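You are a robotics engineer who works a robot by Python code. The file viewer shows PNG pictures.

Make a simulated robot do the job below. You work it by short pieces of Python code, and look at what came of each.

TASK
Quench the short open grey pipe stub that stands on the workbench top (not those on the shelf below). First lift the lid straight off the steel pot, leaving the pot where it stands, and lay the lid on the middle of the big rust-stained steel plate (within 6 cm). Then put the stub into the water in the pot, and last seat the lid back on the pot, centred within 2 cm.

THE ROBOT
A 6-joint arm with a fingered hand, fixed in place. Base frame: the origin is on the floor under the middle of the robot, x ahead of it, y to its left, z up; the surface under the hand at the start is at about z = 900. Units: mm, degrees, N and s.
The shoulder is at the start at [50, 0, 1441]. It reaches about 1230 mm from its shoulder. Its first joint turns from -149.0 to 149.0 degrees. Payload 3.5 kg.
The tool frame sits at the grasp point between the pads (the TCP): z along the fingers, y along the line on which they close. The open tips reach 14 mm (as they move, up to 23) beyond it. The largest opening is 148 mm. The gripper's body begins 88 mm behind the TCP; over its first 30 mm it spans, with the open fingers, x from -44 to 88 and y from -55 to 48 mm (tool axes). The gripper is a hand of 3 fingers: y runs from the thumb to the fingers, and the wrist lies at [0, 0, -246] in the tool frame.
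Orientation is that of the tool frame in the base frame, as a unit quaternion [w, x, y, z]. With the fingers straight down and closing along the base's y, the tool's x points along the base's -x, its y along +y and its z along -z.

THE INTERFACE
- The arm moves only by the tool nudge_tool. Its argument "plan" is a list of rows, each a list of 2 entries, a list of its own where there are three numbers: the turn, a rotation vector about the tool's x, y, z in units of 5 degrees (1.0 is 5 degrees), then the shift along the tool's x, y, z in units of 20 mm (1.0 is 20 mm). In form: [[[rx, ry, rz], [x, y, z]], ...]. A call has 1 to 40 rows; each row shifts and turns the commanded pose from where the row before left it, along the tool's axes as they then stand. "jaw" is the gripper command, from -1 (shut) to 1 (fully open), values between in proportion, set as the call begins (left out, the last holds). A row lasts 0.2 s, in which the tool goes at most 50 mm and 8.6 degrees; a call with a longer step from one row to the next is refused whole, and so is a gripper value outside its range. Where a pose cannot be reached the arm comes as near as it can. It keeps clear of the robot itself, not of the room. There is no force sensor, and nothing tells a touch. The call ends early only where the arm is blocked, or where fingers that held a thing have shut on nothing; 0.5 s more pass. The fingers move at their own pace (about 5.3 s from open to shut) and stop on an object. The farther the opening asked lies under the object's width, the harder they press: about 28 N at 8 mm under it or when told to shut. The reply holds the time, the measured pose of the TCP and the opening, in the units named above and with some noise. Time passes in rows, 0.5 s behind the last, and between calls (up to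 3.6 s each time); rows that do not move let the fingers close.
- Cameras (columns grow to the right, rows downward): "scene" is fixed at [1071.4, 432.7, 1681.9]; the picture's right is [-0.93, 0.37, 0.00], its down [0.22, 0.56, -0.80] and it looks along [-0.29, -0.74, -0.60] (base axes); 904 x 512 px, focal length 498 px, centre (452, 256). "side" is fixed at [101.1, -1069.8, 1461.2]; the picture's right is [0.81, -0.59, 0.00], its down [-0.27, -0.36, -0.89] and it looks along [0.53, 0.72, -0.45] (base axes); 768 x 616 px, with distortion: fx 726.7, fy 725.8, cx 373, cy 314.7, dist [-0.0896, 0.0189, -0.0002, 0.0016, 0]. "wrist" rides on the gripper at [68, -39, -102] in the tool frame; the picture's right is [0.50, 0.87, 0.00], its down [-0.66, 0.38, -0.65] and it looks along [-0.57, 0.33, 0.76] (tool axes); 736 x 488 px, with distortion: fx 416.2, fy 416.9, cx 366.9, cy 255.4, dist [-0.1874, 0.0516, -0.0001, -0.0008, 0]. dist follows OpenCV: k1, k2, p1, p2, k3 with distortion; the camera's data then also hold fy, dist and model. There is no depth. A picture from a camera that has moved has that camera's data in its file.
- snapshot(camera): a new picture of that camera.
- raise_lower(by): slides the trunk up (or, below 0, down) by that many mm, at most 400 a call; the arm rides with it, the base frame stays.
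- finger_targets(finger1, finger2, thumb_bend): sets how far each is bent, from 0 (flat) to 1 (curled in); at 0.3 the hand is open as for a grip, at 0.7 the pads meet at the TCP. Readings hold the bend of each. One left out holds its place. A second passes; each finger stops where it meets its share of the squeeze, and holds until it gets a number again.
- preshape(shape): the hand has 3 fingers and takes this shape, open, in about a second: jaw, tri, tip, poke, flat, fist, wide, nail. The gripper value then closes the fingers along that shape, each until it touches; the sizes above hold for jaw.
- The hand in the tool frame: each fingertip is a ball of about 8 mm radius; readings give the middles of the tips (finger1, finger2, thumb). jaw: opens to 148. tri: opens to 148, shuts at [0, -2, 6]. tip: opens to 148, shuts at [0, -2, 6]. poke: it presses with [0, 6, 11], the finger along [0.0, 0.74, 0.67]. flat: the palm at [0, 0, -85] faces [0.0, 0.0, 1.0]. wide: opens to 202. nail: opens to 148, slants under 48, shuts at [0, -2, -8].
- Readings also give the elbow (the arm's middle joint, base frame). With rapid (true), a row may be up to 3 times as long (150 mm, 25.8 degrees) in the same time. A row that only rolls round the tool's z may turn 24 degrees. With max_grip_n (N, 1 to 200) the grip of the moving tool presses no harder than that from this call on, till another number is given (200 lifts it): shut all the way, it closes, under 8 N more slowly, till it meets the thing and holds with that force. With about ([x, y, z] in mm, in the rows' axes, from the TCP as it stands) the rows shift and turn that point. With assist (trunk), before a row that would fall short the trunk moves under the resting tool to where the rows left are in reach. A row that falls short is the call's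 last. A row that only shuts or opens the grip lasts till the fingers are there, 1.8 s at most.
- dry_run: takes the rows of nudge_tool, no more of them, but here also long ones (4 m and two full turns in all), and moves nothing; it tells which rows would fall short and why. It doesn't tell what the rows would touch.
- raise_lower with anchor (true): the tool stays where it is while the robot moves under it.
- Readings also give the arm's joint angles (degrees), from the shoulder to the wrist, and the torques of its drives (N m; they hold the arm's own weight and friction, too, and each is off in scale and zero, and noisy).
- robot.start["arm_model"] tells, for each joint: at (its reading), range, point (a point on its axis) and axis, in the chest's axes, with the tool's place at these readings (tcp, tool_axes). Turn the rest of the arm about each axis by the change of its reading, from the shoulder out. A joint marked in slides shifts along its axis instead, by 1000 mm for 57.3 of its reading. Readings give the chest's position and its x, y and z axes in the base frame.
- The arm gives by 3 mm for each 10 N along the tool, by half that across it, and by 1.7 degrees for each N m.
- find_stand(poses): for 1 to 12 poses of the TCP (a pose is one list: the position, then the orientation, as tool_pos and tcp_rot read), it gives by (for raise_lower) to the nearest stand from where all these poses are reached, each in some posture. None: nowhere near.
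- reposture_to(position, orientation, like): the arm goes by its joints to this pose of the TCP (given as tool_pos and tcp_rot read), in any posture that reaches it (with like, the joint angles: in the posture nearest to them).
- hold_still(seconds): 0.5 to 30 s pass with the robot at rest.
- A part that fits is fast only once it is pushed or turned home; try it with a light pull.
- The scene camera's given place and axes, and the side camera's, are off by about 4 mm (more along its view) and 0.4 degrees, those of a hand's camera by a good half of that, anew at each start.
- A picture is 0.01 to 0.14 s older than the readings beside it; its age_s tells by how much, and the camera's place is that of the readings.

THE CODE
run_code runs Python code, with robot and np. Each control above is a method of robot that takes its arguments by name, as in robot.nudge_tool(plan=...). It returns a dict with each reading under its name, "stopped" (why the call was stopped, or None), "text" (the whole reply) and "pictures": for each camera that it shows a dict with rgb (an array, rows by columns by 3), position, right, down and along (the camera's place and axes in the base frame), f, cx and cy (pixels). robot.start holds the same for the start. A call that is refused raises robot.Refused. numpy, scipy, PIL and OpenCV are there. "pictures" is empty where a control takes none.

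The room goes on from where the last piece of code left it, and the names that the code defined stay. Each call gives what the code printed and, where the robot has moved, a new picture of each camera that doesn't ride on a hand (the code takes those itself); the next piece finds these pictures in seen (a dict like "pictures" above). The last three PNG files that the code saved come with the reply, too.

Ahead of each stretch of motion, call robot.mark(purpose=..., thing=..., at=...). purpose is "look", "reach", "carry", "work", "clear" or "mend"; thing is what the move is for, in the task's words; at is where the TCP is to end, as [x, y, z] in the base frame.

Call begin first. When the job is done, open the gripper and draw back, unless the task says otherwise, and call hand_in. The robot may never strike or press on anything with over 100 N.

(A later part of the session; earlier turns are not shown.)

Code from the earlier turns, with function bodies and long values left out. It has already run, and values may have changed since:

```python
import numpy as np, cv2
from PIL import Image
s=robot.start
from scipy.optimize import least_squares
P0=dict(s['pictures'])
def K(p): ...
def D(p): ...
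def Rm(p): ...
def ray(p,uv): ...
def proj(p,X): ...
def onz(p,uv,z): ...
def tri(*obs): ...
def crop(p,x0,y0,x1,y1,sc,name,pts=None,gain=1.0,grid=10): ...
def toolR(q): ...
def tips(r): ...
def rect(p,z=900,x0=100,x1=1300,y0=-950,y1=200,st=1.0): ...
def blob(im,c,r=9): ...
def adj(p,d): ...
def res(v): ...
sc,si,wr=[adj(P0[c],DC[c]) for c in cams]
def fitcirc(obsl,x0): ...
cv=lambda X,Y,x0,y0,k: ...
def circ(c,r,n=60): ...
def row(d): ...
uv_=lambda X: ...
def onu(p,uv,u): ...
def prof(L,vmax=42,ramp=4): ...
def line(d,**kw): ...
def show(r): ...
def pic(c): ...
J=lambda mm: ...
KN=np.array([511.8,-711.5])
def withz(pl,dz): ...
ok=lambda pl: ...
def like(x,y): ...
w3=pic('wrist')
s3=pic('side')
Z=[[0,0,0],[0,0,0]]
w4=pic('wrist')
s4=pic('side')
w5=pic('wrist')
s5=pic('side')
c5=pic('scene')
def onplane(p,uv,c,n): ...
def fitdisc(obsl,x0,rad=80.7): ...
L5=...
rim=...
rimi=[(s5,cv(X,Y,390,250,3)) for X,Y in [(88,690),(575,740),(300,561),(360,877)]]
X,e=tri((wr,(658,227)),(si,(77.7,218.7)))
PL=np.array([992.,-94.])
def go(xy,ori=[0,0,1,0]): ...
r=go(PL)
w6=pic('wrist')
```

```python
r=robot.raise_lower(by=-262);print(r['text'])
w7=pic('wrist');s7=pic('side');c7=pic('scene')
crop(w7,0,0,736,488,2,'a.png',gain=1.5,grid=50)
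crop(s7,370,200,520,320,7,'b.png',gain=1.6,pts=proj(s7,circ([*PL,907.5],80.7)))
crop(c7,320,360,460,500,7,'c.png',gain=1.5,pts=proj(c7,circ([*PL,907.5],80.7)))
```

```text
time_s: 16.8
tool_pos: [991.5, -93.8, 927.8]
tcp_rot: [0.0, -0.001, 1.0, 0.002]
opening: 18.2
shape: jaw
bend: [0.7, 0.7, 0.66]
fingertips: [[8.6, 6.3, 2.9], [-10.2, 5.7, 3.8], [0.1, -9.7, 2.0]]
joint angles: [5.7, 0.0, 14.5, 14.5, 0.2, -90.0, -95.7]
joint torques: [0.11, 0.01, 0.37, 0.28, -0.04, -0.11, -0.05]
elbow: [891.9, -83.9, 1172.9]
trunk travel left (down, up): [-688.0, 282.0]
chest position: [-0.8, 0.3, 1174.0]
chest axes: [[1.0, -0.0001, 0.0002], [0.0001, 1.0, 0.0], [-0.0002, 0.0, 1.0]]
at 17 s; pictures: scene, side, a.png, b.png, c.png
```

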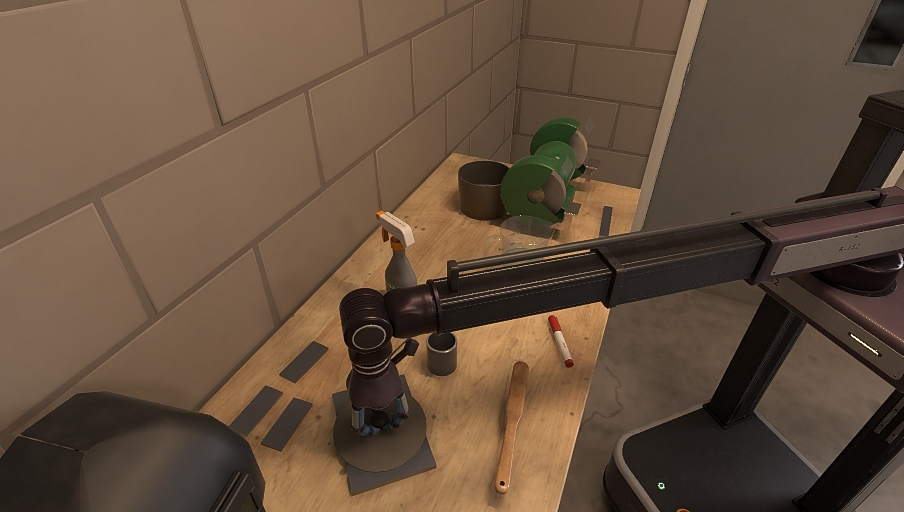

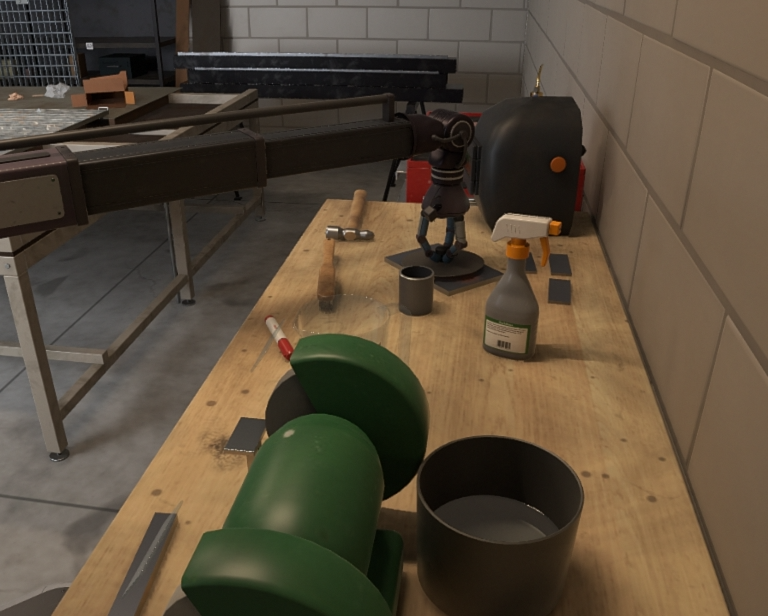

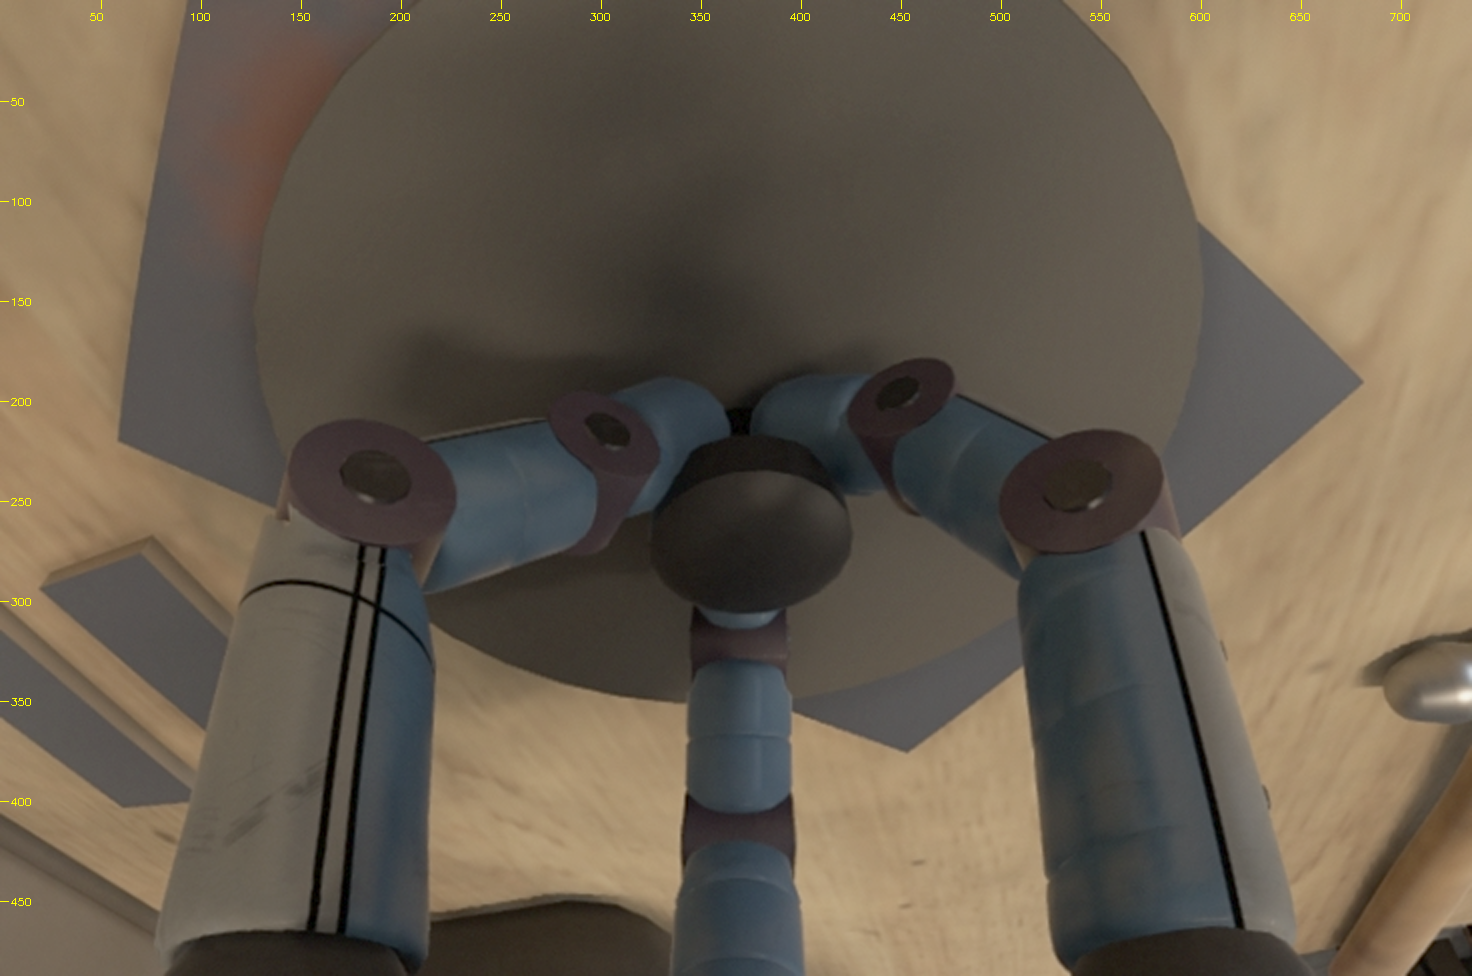

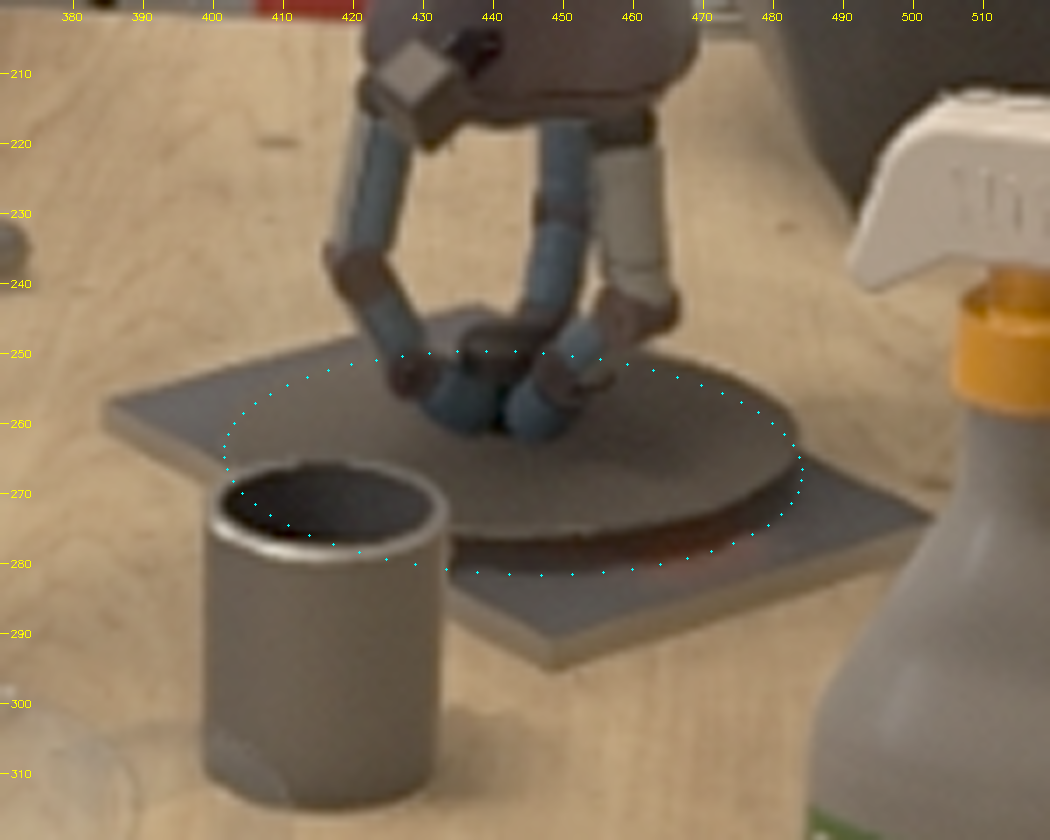

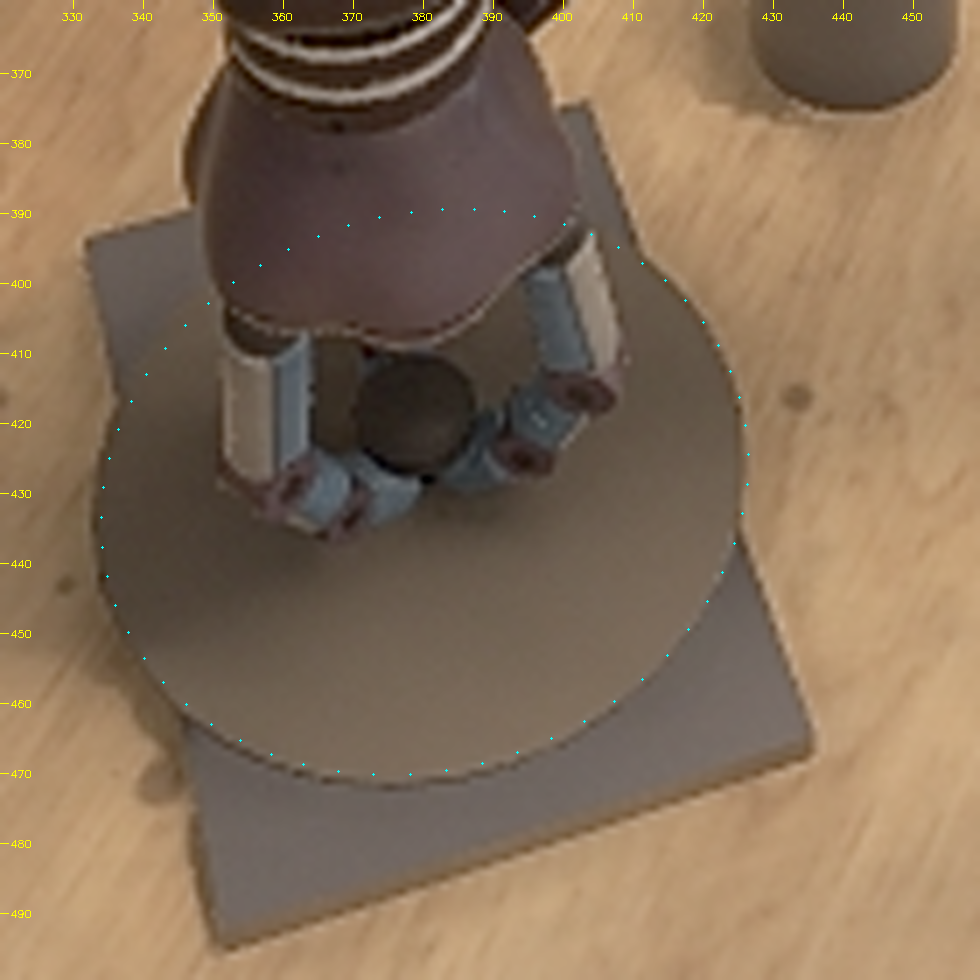

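```python
robot.mark(purpose='clear',thing='lid of the steel pot',at=[992,-94,1003])
r=robot.nudge_tool(plan=[Z],jaw=J(84));print(r['text'])
w8=pic('wrist');s8=pic('side');c8=pic('scene');r8=r
crop(w8,0,0,736,488,2,'a.png',gain=1.5,grid=50,pts=proj(w8,np.r_[circ([*PL,907.5],80.7),circ([*PL,933.5],14.5,20)]))
crop(s8,370,200,520,320,7,'b.png',gain=1.6,pts=proj(s8,circ([*PL,907.5],80.7)))
```

```text
time_s: 18.6
tool_pos: [991.7, -94.1, 927.7]
tcp_rot: [-0.001, 0.0, 1.0, 0.0]
opening: 83.8
shape: jaw
bend: [0.47, 0.47, 0.47]
fingertips: [[42.7, 25.3, 6.0], [-43.0, 25.8, 6.2], [0.6, -49.7, 6.9]]
joint angles: [5.7, 0.0, 14.5, 14.5, 0.0, -90.0, -95.7]
joint torques: [0.26, 0.0, -0.34, 0.0, -0.05, -0.03, -0.01]
elbow: [894.7, -83.6, 1175.4]
joints allow a turn about the tool's z of: [260.0, -70.0]
trunk travel left (down, up): [-688.0, 282.0]
chest position: [-0.0, 0.2, 1172.1]
chest axes: [[1.0, 0.0, 0.0], [0.0, 1.0, 0.0], [0.0, 0.0, 1.0]]
at 19 s; pictures: scene, side, a.png, b.png
```

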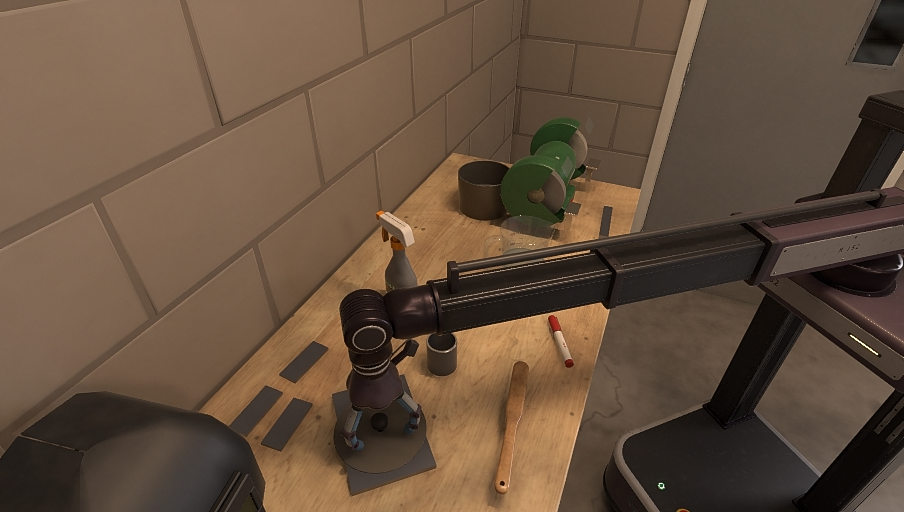

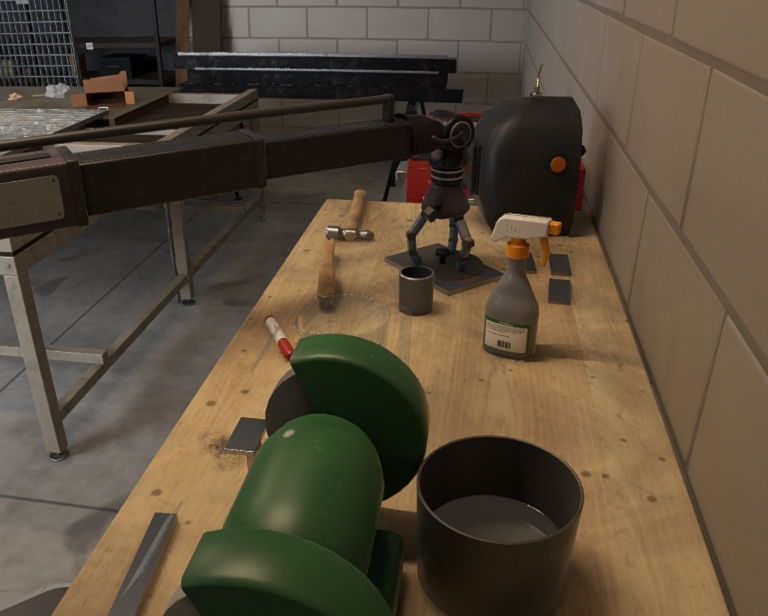

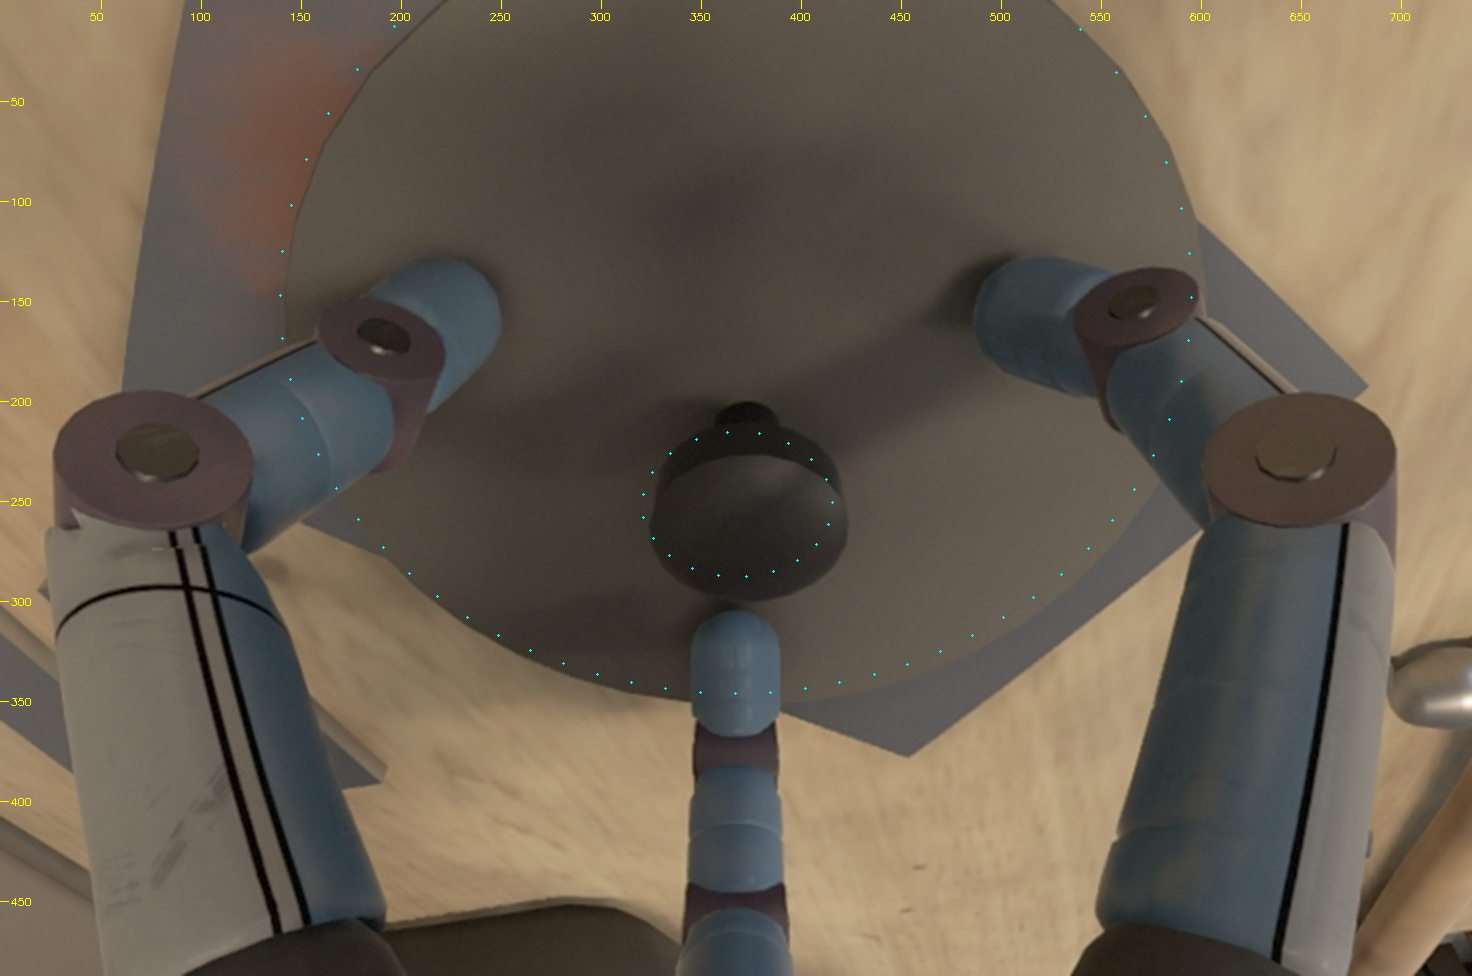

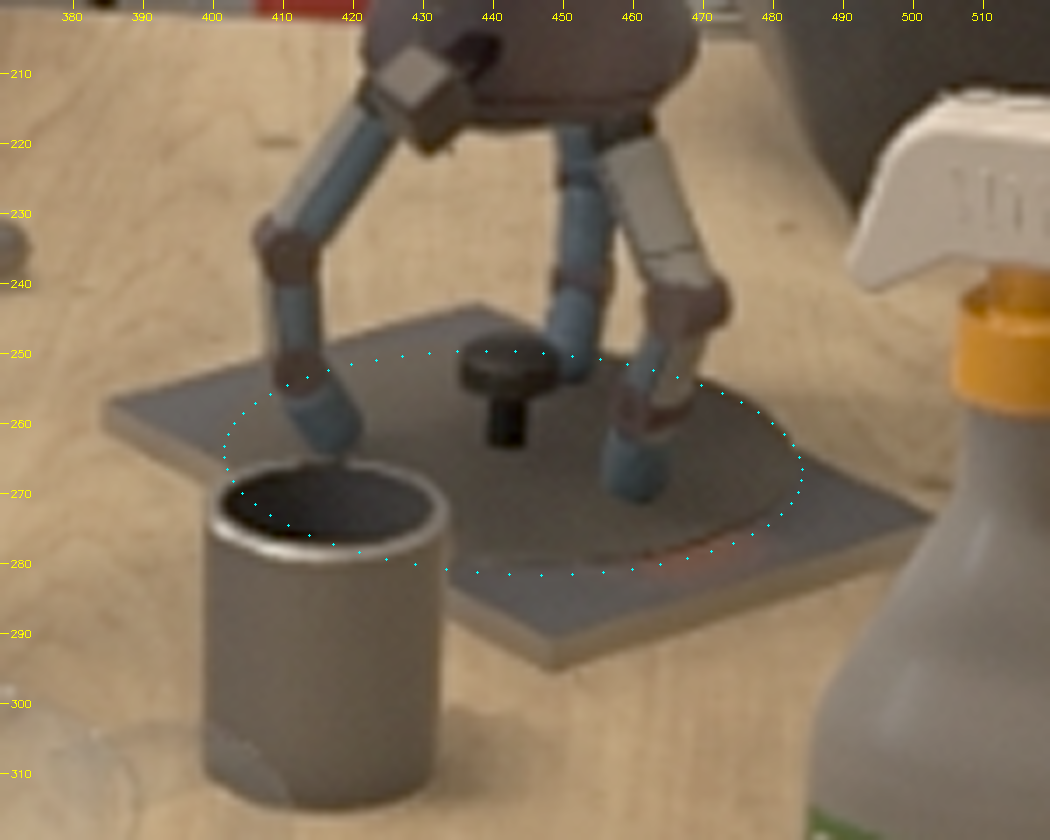

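```python
print('knob on plate',tri((w8,cv(749,524,0,0,2)),(s8,cv(509,358,370,200,7))))
ST=np.array([838.3,-196.2])
def go(xy,ori=[0,0,1,0]):
    return robot.reposture_to(position=[float(xy[0]),float(xy[1]),float(r['tool_pos'][2])],orientation=ori,like=like(*xy))
r=robot.raise_lower(by=75);show(r)
robot.mark(purpose='reach',thing='short grey pipe stub',at=[838,-196,958])
r=go(ST);print(r['text'])
w9=pic('wrist');s9=pic('side');c9=pic('scene')
crop(w9,0,0,736,488,2,'a.png',gain=1.5,grid=50,pts=proj(w9,np.r_[circ([*ST,966.3],30),circ([*ST,898],30)]))
crop(s9,350,200,500,330,7,'b.png',gain=1.6,pts=proj(s9,np.r_[circ([*ST,966.3],30),tips(r)]))
```

```text
knob on plate (array([990.3, -92.8, 937.6]), [0.2, 0.2])
{'stopped': None, 'time_s': 20.0, 'tool_pos': [992.0, -93.0, 1003.5], 'tcp_rot': [-0.001, 0.0, 1.0, 0.0], 'opening': 83.9, 'bend': [0.47, 0.47, 0.47], 'fingertips': [[42.7, 25.3, 6.0], [-43.0, 25.8, 6.2], [0.6, -49.7, 6.9]], 'joint angles': [5.7, 0.0, 14.5, 14.5, 0.0, -90.0, -95.7], 'joint torques': [0.13, 0.06, -0.16, -0.15, -0.04, -0.01, 0.0], 'chest position': [0.4, -0.4, 1249.4]}
time_s: 21.4
tool_pos: [838.2, -196.6, 1001.8]
tcp_rot: [0.0, 0.0, 1.0, 0.0]
opening: 83.9
shape: jaw
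bend: [0.47, 0.47, 0.47]
fingertips: [[42.7, 25.3, 6.0], [-43.0, 25.8, 6.2], [0.6, -49.7, 6.9]]
joint angles: [14.0, 0.0, 10.7, 10.7, 0.1, -90.0, -104.0]
joint torques: [-0.55, 0.05, 0.26, 0.25, -0.14, -0.13, 0.04]
elbow: [740.2, -169.8, 1249.2]
trunk travel left (down, up): [-763.0, 207.0]
chest position: [0.5, -0.4, 1249.1]
chest axes: [[1.0, 0.0001, 0.0], [-0.0001, 1.0, 0.0], [0.0, 0.0, 1.0]]
at 21 s; pictures: scene, side, a.png, b.png
```

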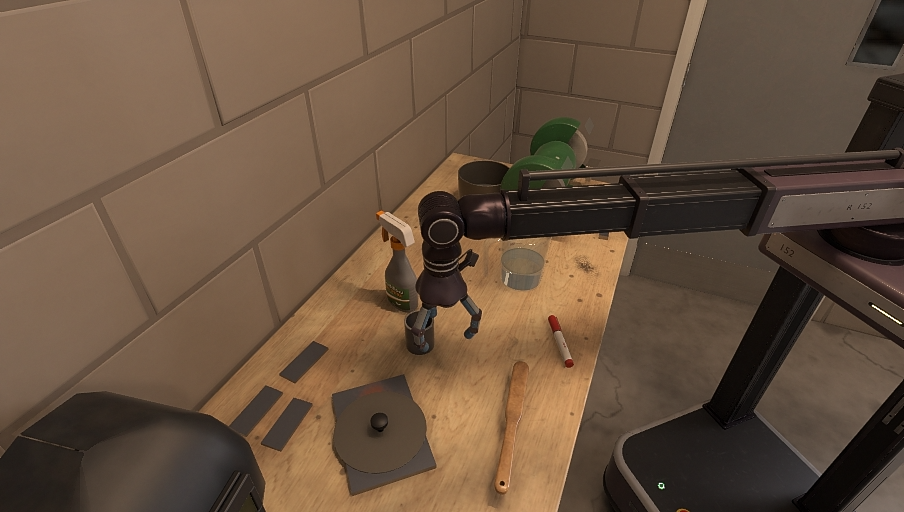

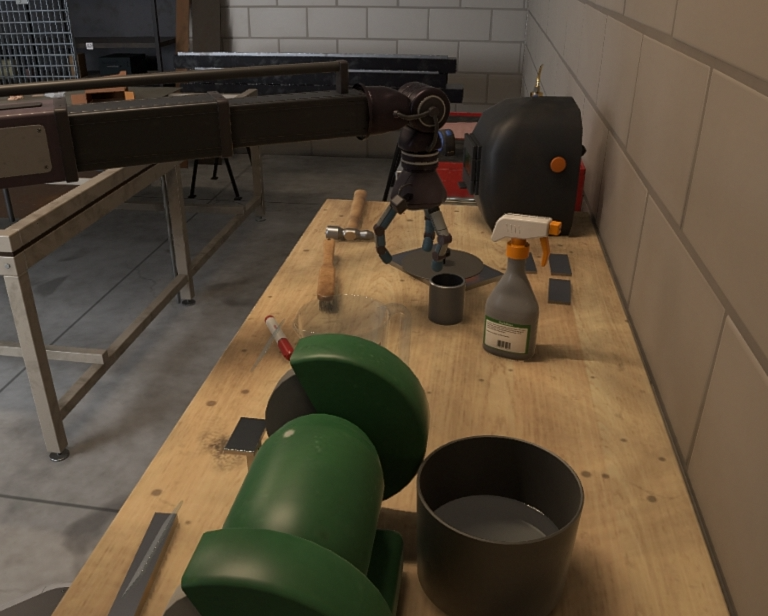

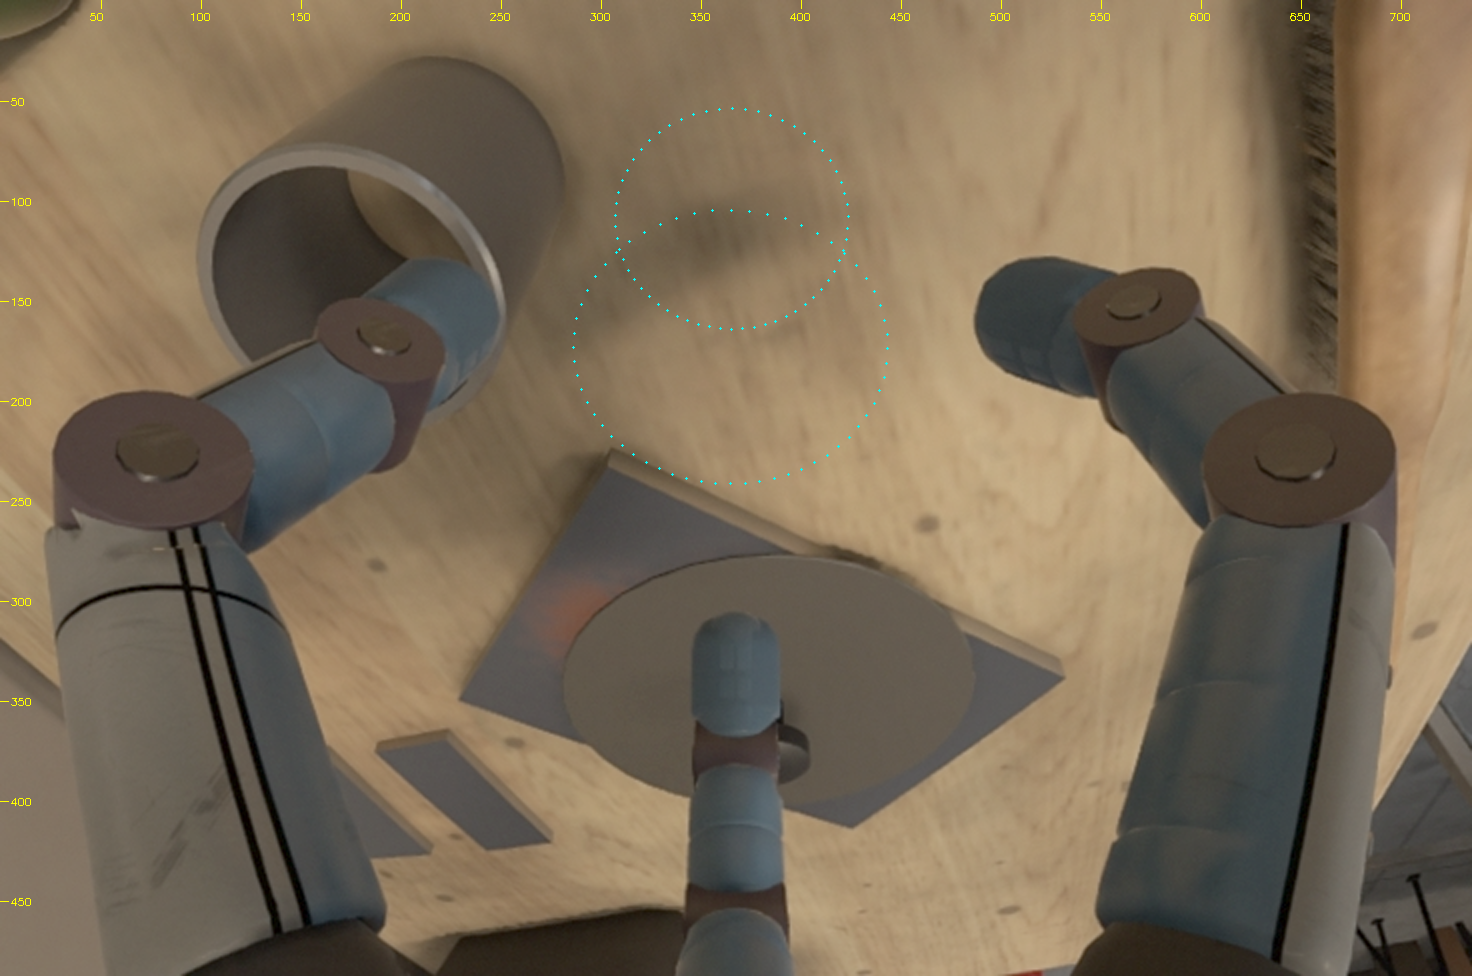

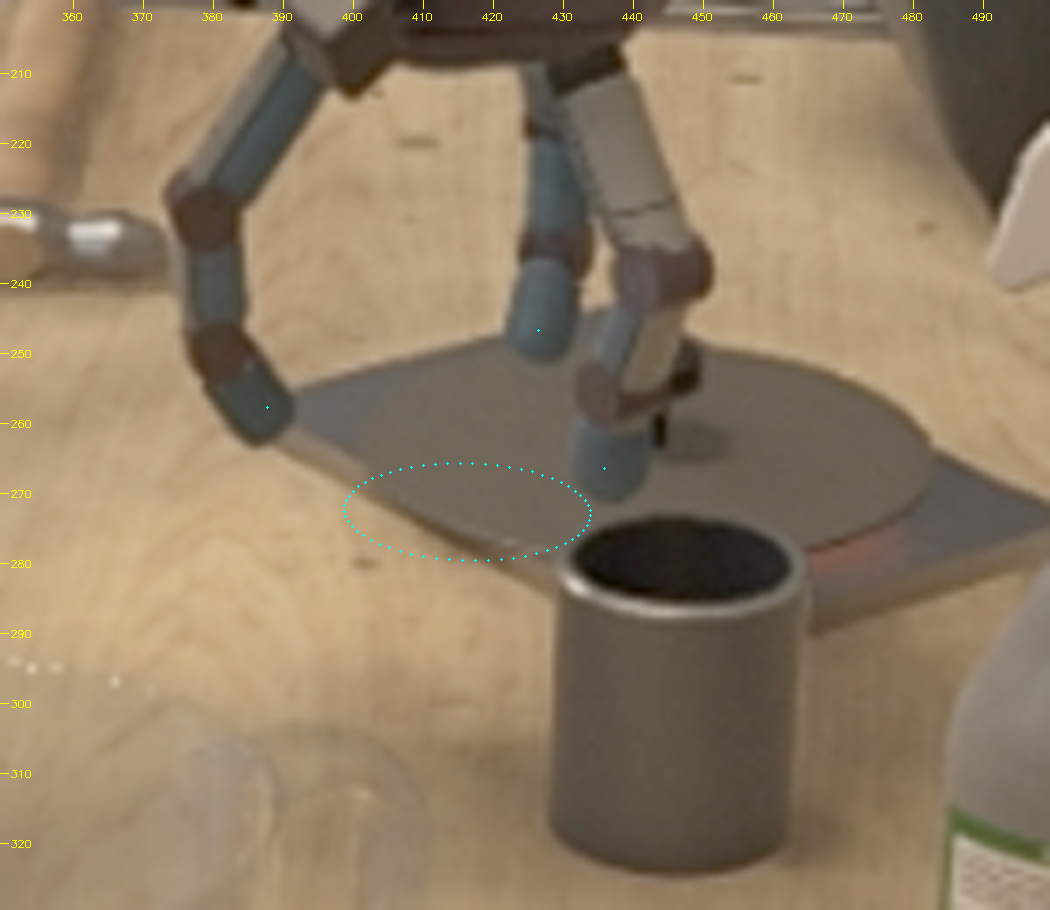

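```python
top=[(w9,cv(X,Y,0,0,2)) for X,Y in [(197,262),(320,143),(506,305),(235,170),(450,193),(228,355)]]+[(s9,cv(X,Y,350,200,7)) for X,Y in [(554,566),(806,568),(680,513),(680,619)]]
print(fitcirc(top,[850,-255,966,30]))
st2=fitcirc(top,[850,-255,966,30])[0]
w10=pic('wrist');c10=pic('scene');s10=pic('side')
crop(w10,50,0,400,260,3,'a.png',gain=1.5,grid=50,pts=proj(w10,np.r_[circ(st2,st2[3]),circ([*st2[:2],899],st2[3])]))
crop(c10,370,270,500,390,8,'b.png',gain=1.5,pts=proj(c10,np.r_[circ(st2,st2[3]),circ([*st2[:2],899],st2[3])]))
d=np.abs(c10['rgb'].astype(int)-P0['scene']['rgb']).clip(0,85)*3
Image.fromarray(d.astype('u1')).save('c.png')
```

```text
(array([ 854.8, -263.2,  972. ,   29.5]), np.float64(5.9))
at 21 s; pictures: a.png, b.png, c.png
```

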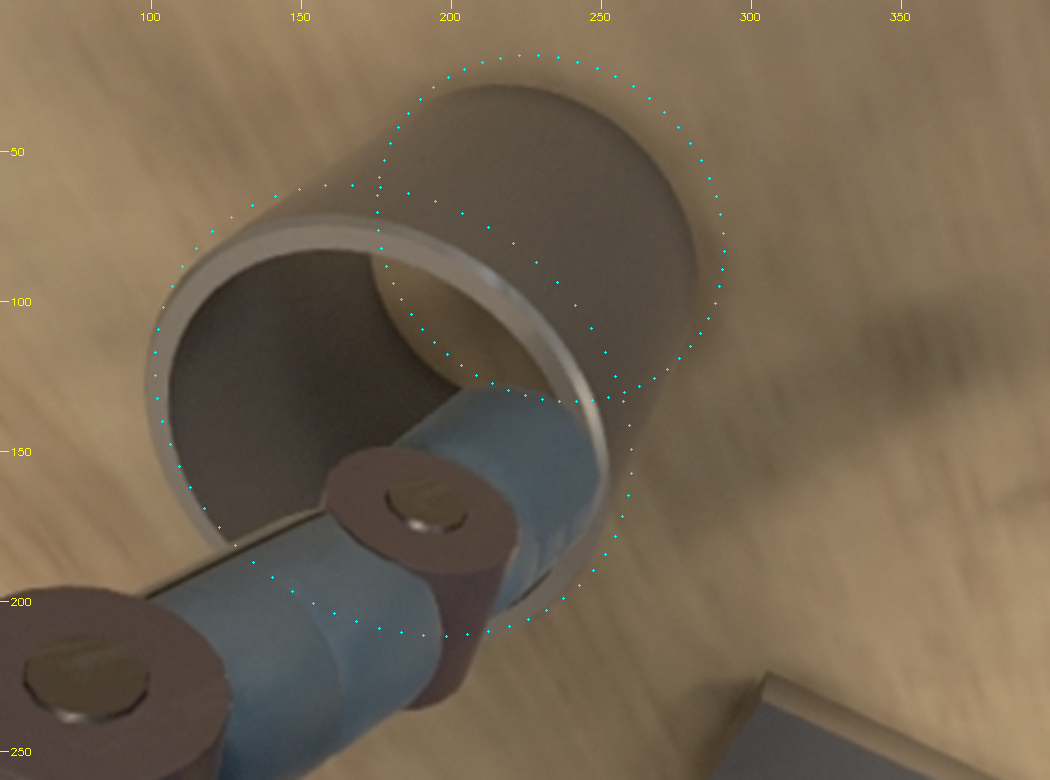

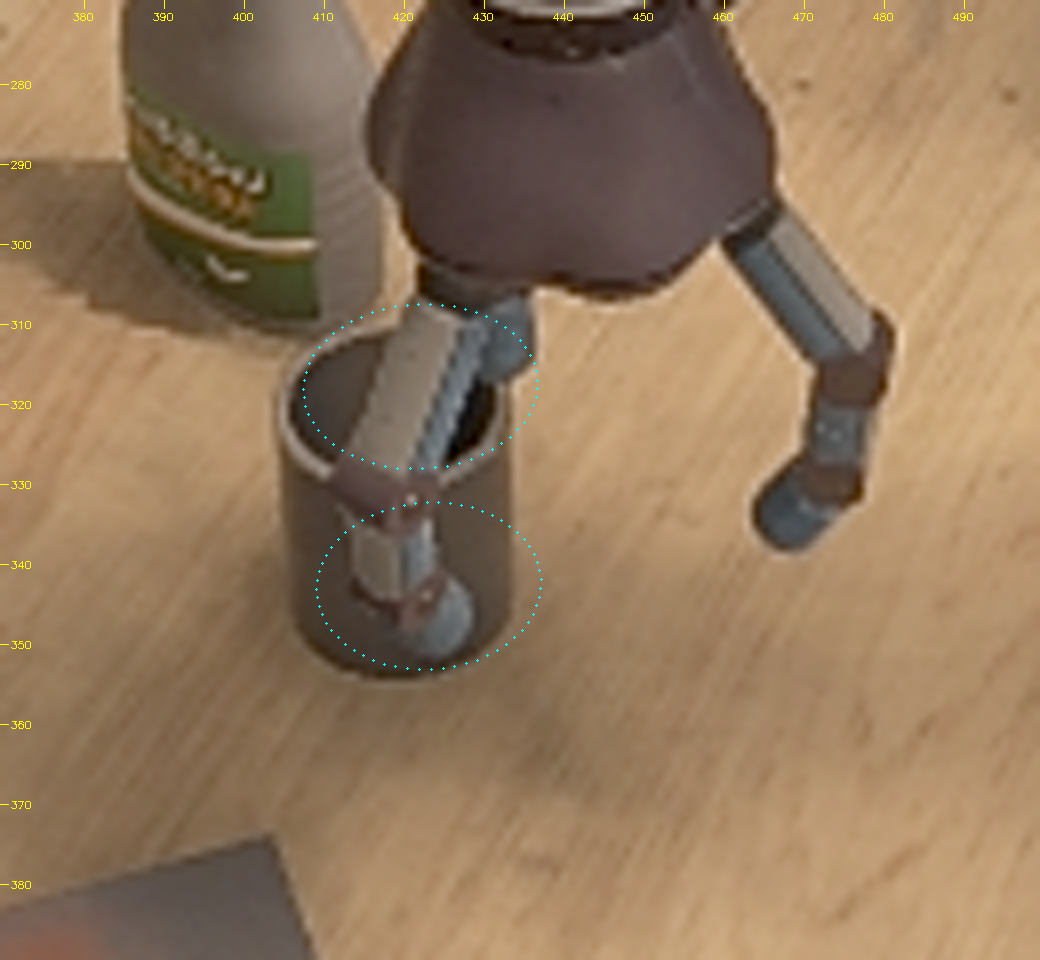

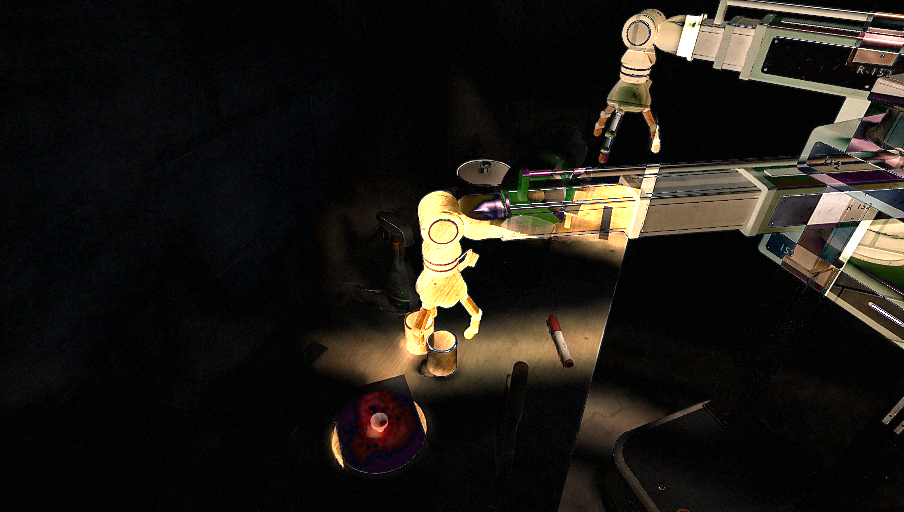

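```python
def fitxy(obsl,x0,z,rad):
    q=least_squares(lambda v:[np.linalg.norm(onz(p,uv,z)[:2]-v)-rad for p,uv in obsl],x0);return q.x.round(1),np.abs(q.fun).max().round(1)
topc=[(c10,cv(X,Y,370,270,8)) for X,Y in [(277,405),(512,410),(425,483),(330,333),(320,472)]]
for z in (965,967,969):
    print(z,fitxy(top[:6],[860,-263],z,30),fitxy(top[6:],[860,-263],z,30),fitxy(topc,[860,-263],z,30))
print(tri((s9,cv(680,565,350,200,7)),(c10,cv(395,402,370,270,8))))
st2=np.r_[fitxy(top[:6],[860,-263],967,30)[0],967,30]
crop(w10,50,0,400,260,3,'a.png',gain=1.5,grid=50,pts=proj(w10,np.r_[circ(st2,st2[3]),circ([*st2[:2],899],st2[3])]))
crop(sc,360,200,440,320,9,'b.png',gain=1.2)
crop(si,470,200,580,370,6,'c.png',gain=1.2)
```

```text
965 (array([ 862.6, -266.3]), np.float64(1.8)) (array([ 860.5, -249. ]), np.float64(1.3)) (array([ 860.8, -267. ]), np.float64(0.5))
967 (array([ 861.6, -265.6]), np.float64(1.3)) (array([ 857.5, -252.3]), np.float64(1.2)) (array([ 861.4, -265. ]), np.float64(0.4))
969 (array([ 860.6, -264.9]), np.float64(0.7)) (array([ 854.4, -255.6]), np.float64(1.0)) (array([ 861.9, -263.1]), np.float64(0.5))
(array([ 858.9, -257.6,  970. ]), [4.8, 4.8])
at 21 s; pictures: a.png, b.png, c.png
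```

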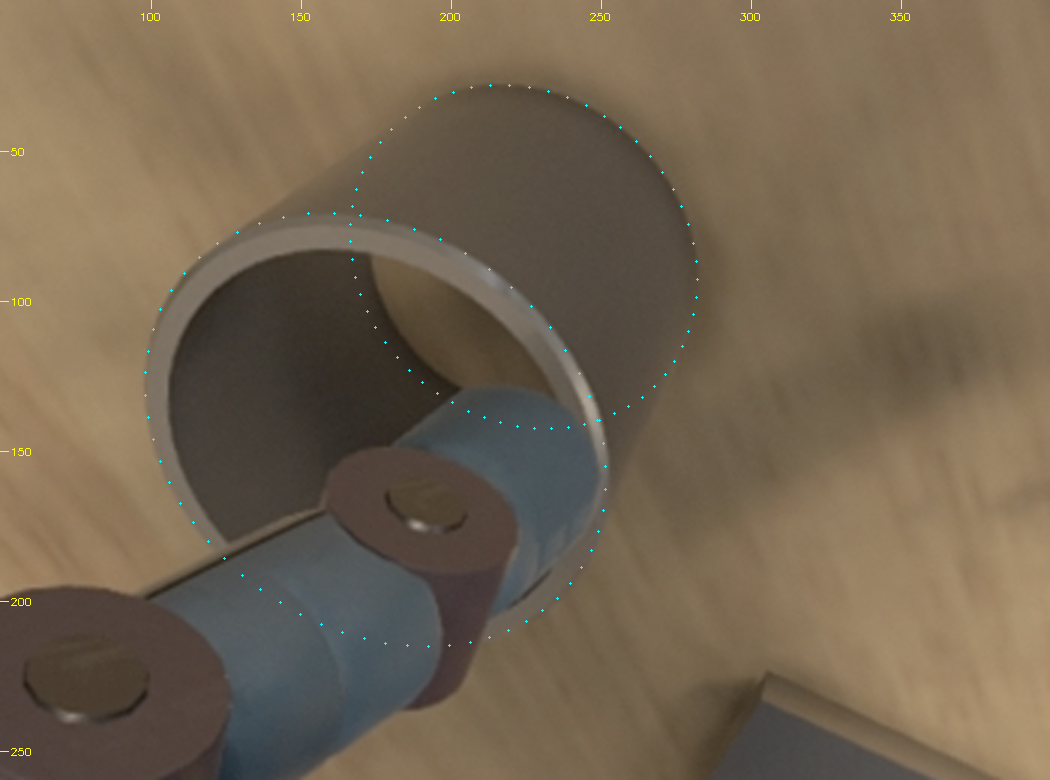

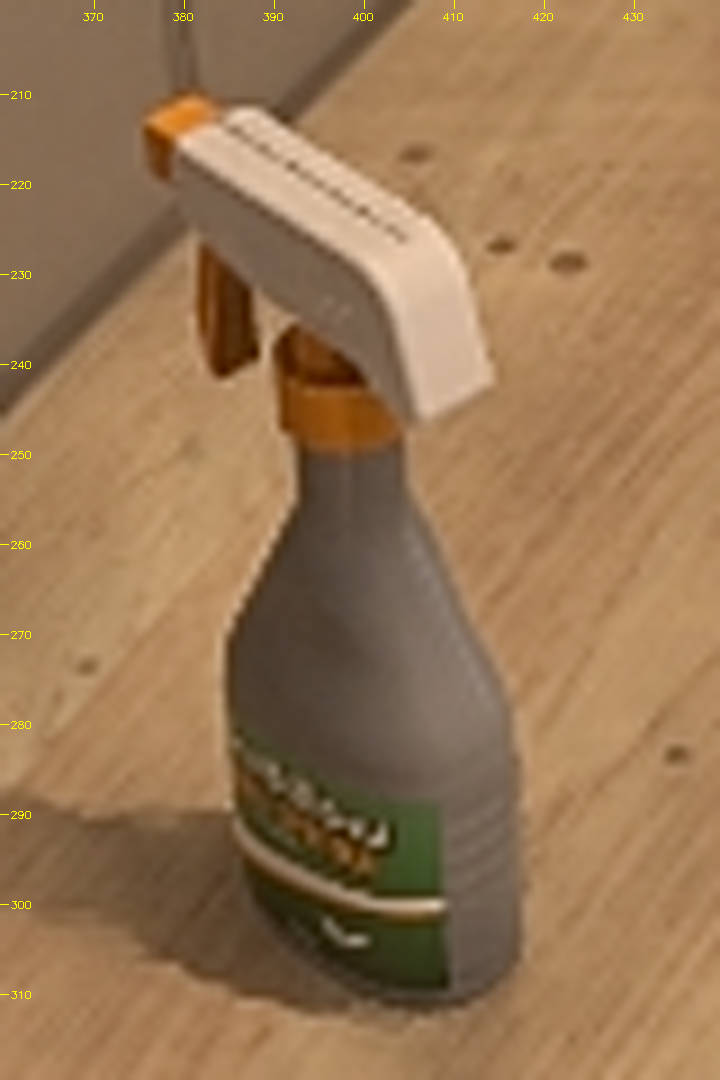

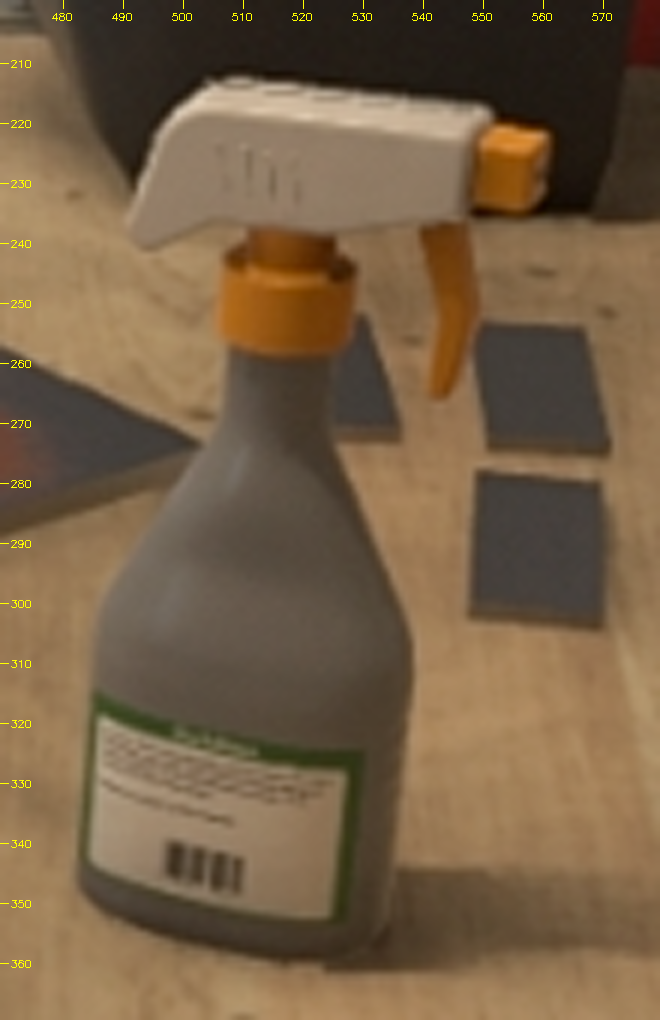

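```python
print([ (n,p['age_s']) for n,p in dict(w9=w9,s9=s9,c9=c9,w10=w10,s10=s10,c10=c10).items()])
print('spray tail',tri((sc,(414.3,241.7)),(si,(493,240))),'neck',tri((sc,(397.5,243)),(si,(517.3,249.5))))
r=robot.hold_still(seconds=0.5);show(r)
w11=pic('wrist');c11=pic('scene');s11=pic('side')
ov=np.r_[circ(st2,st2[3]),circ([*st2[:2],899],st2[3])]
crop(w11,0,0,400,260,3,'a.png',gain=1.5,grid=50,pts=proj(w11,ov))
crop(c11,370,270,500,390,8,'b.png',gain=1.5,pts=proj(c11,ov))
crop(s11,390,230,550,370,6,'c.png',gain=1.5,pts=proj(s11,ov))
```

```text
[('w9', 0.04), ('s9', 0.104), ('c9', 0.046), ('w10', 0.04), ('s10', 0.104), ('c10', 0.046)]
spray tail (array([ 831.7, -373.4, 1081.3]), [1.2, 1.2]) neck (array([ 860.1, -398. , 1068.1]), [0.0, 0.0])
{'stopped': None, 'time_s': 22.0, 'tool_pos': [838.0, -196.3, 1001.8], 'tcp_rot': [-0.001, 0.0, 1.0, 0.0], 'opening': 83.9, 'bend': [0.47, 0.47, 0.47], 'fingertips': [[42.7, 25.3, 6.0], [-43.0, 25.8, 6.2], [0.6, -49.7, 6.9]], 'joint angles': [14.0, 0.0, 10.7, 10.7, 0.0, -90.0, -104.0], 'joint torques': [-0.05, 0.01, 0.11, 0.14, -0.04, 0.01, 0.0], 'chest position': [0.5, -0.4, 1249.1]}
at 22 s; pictures: scene, side, a.png, b.png, c.png
```

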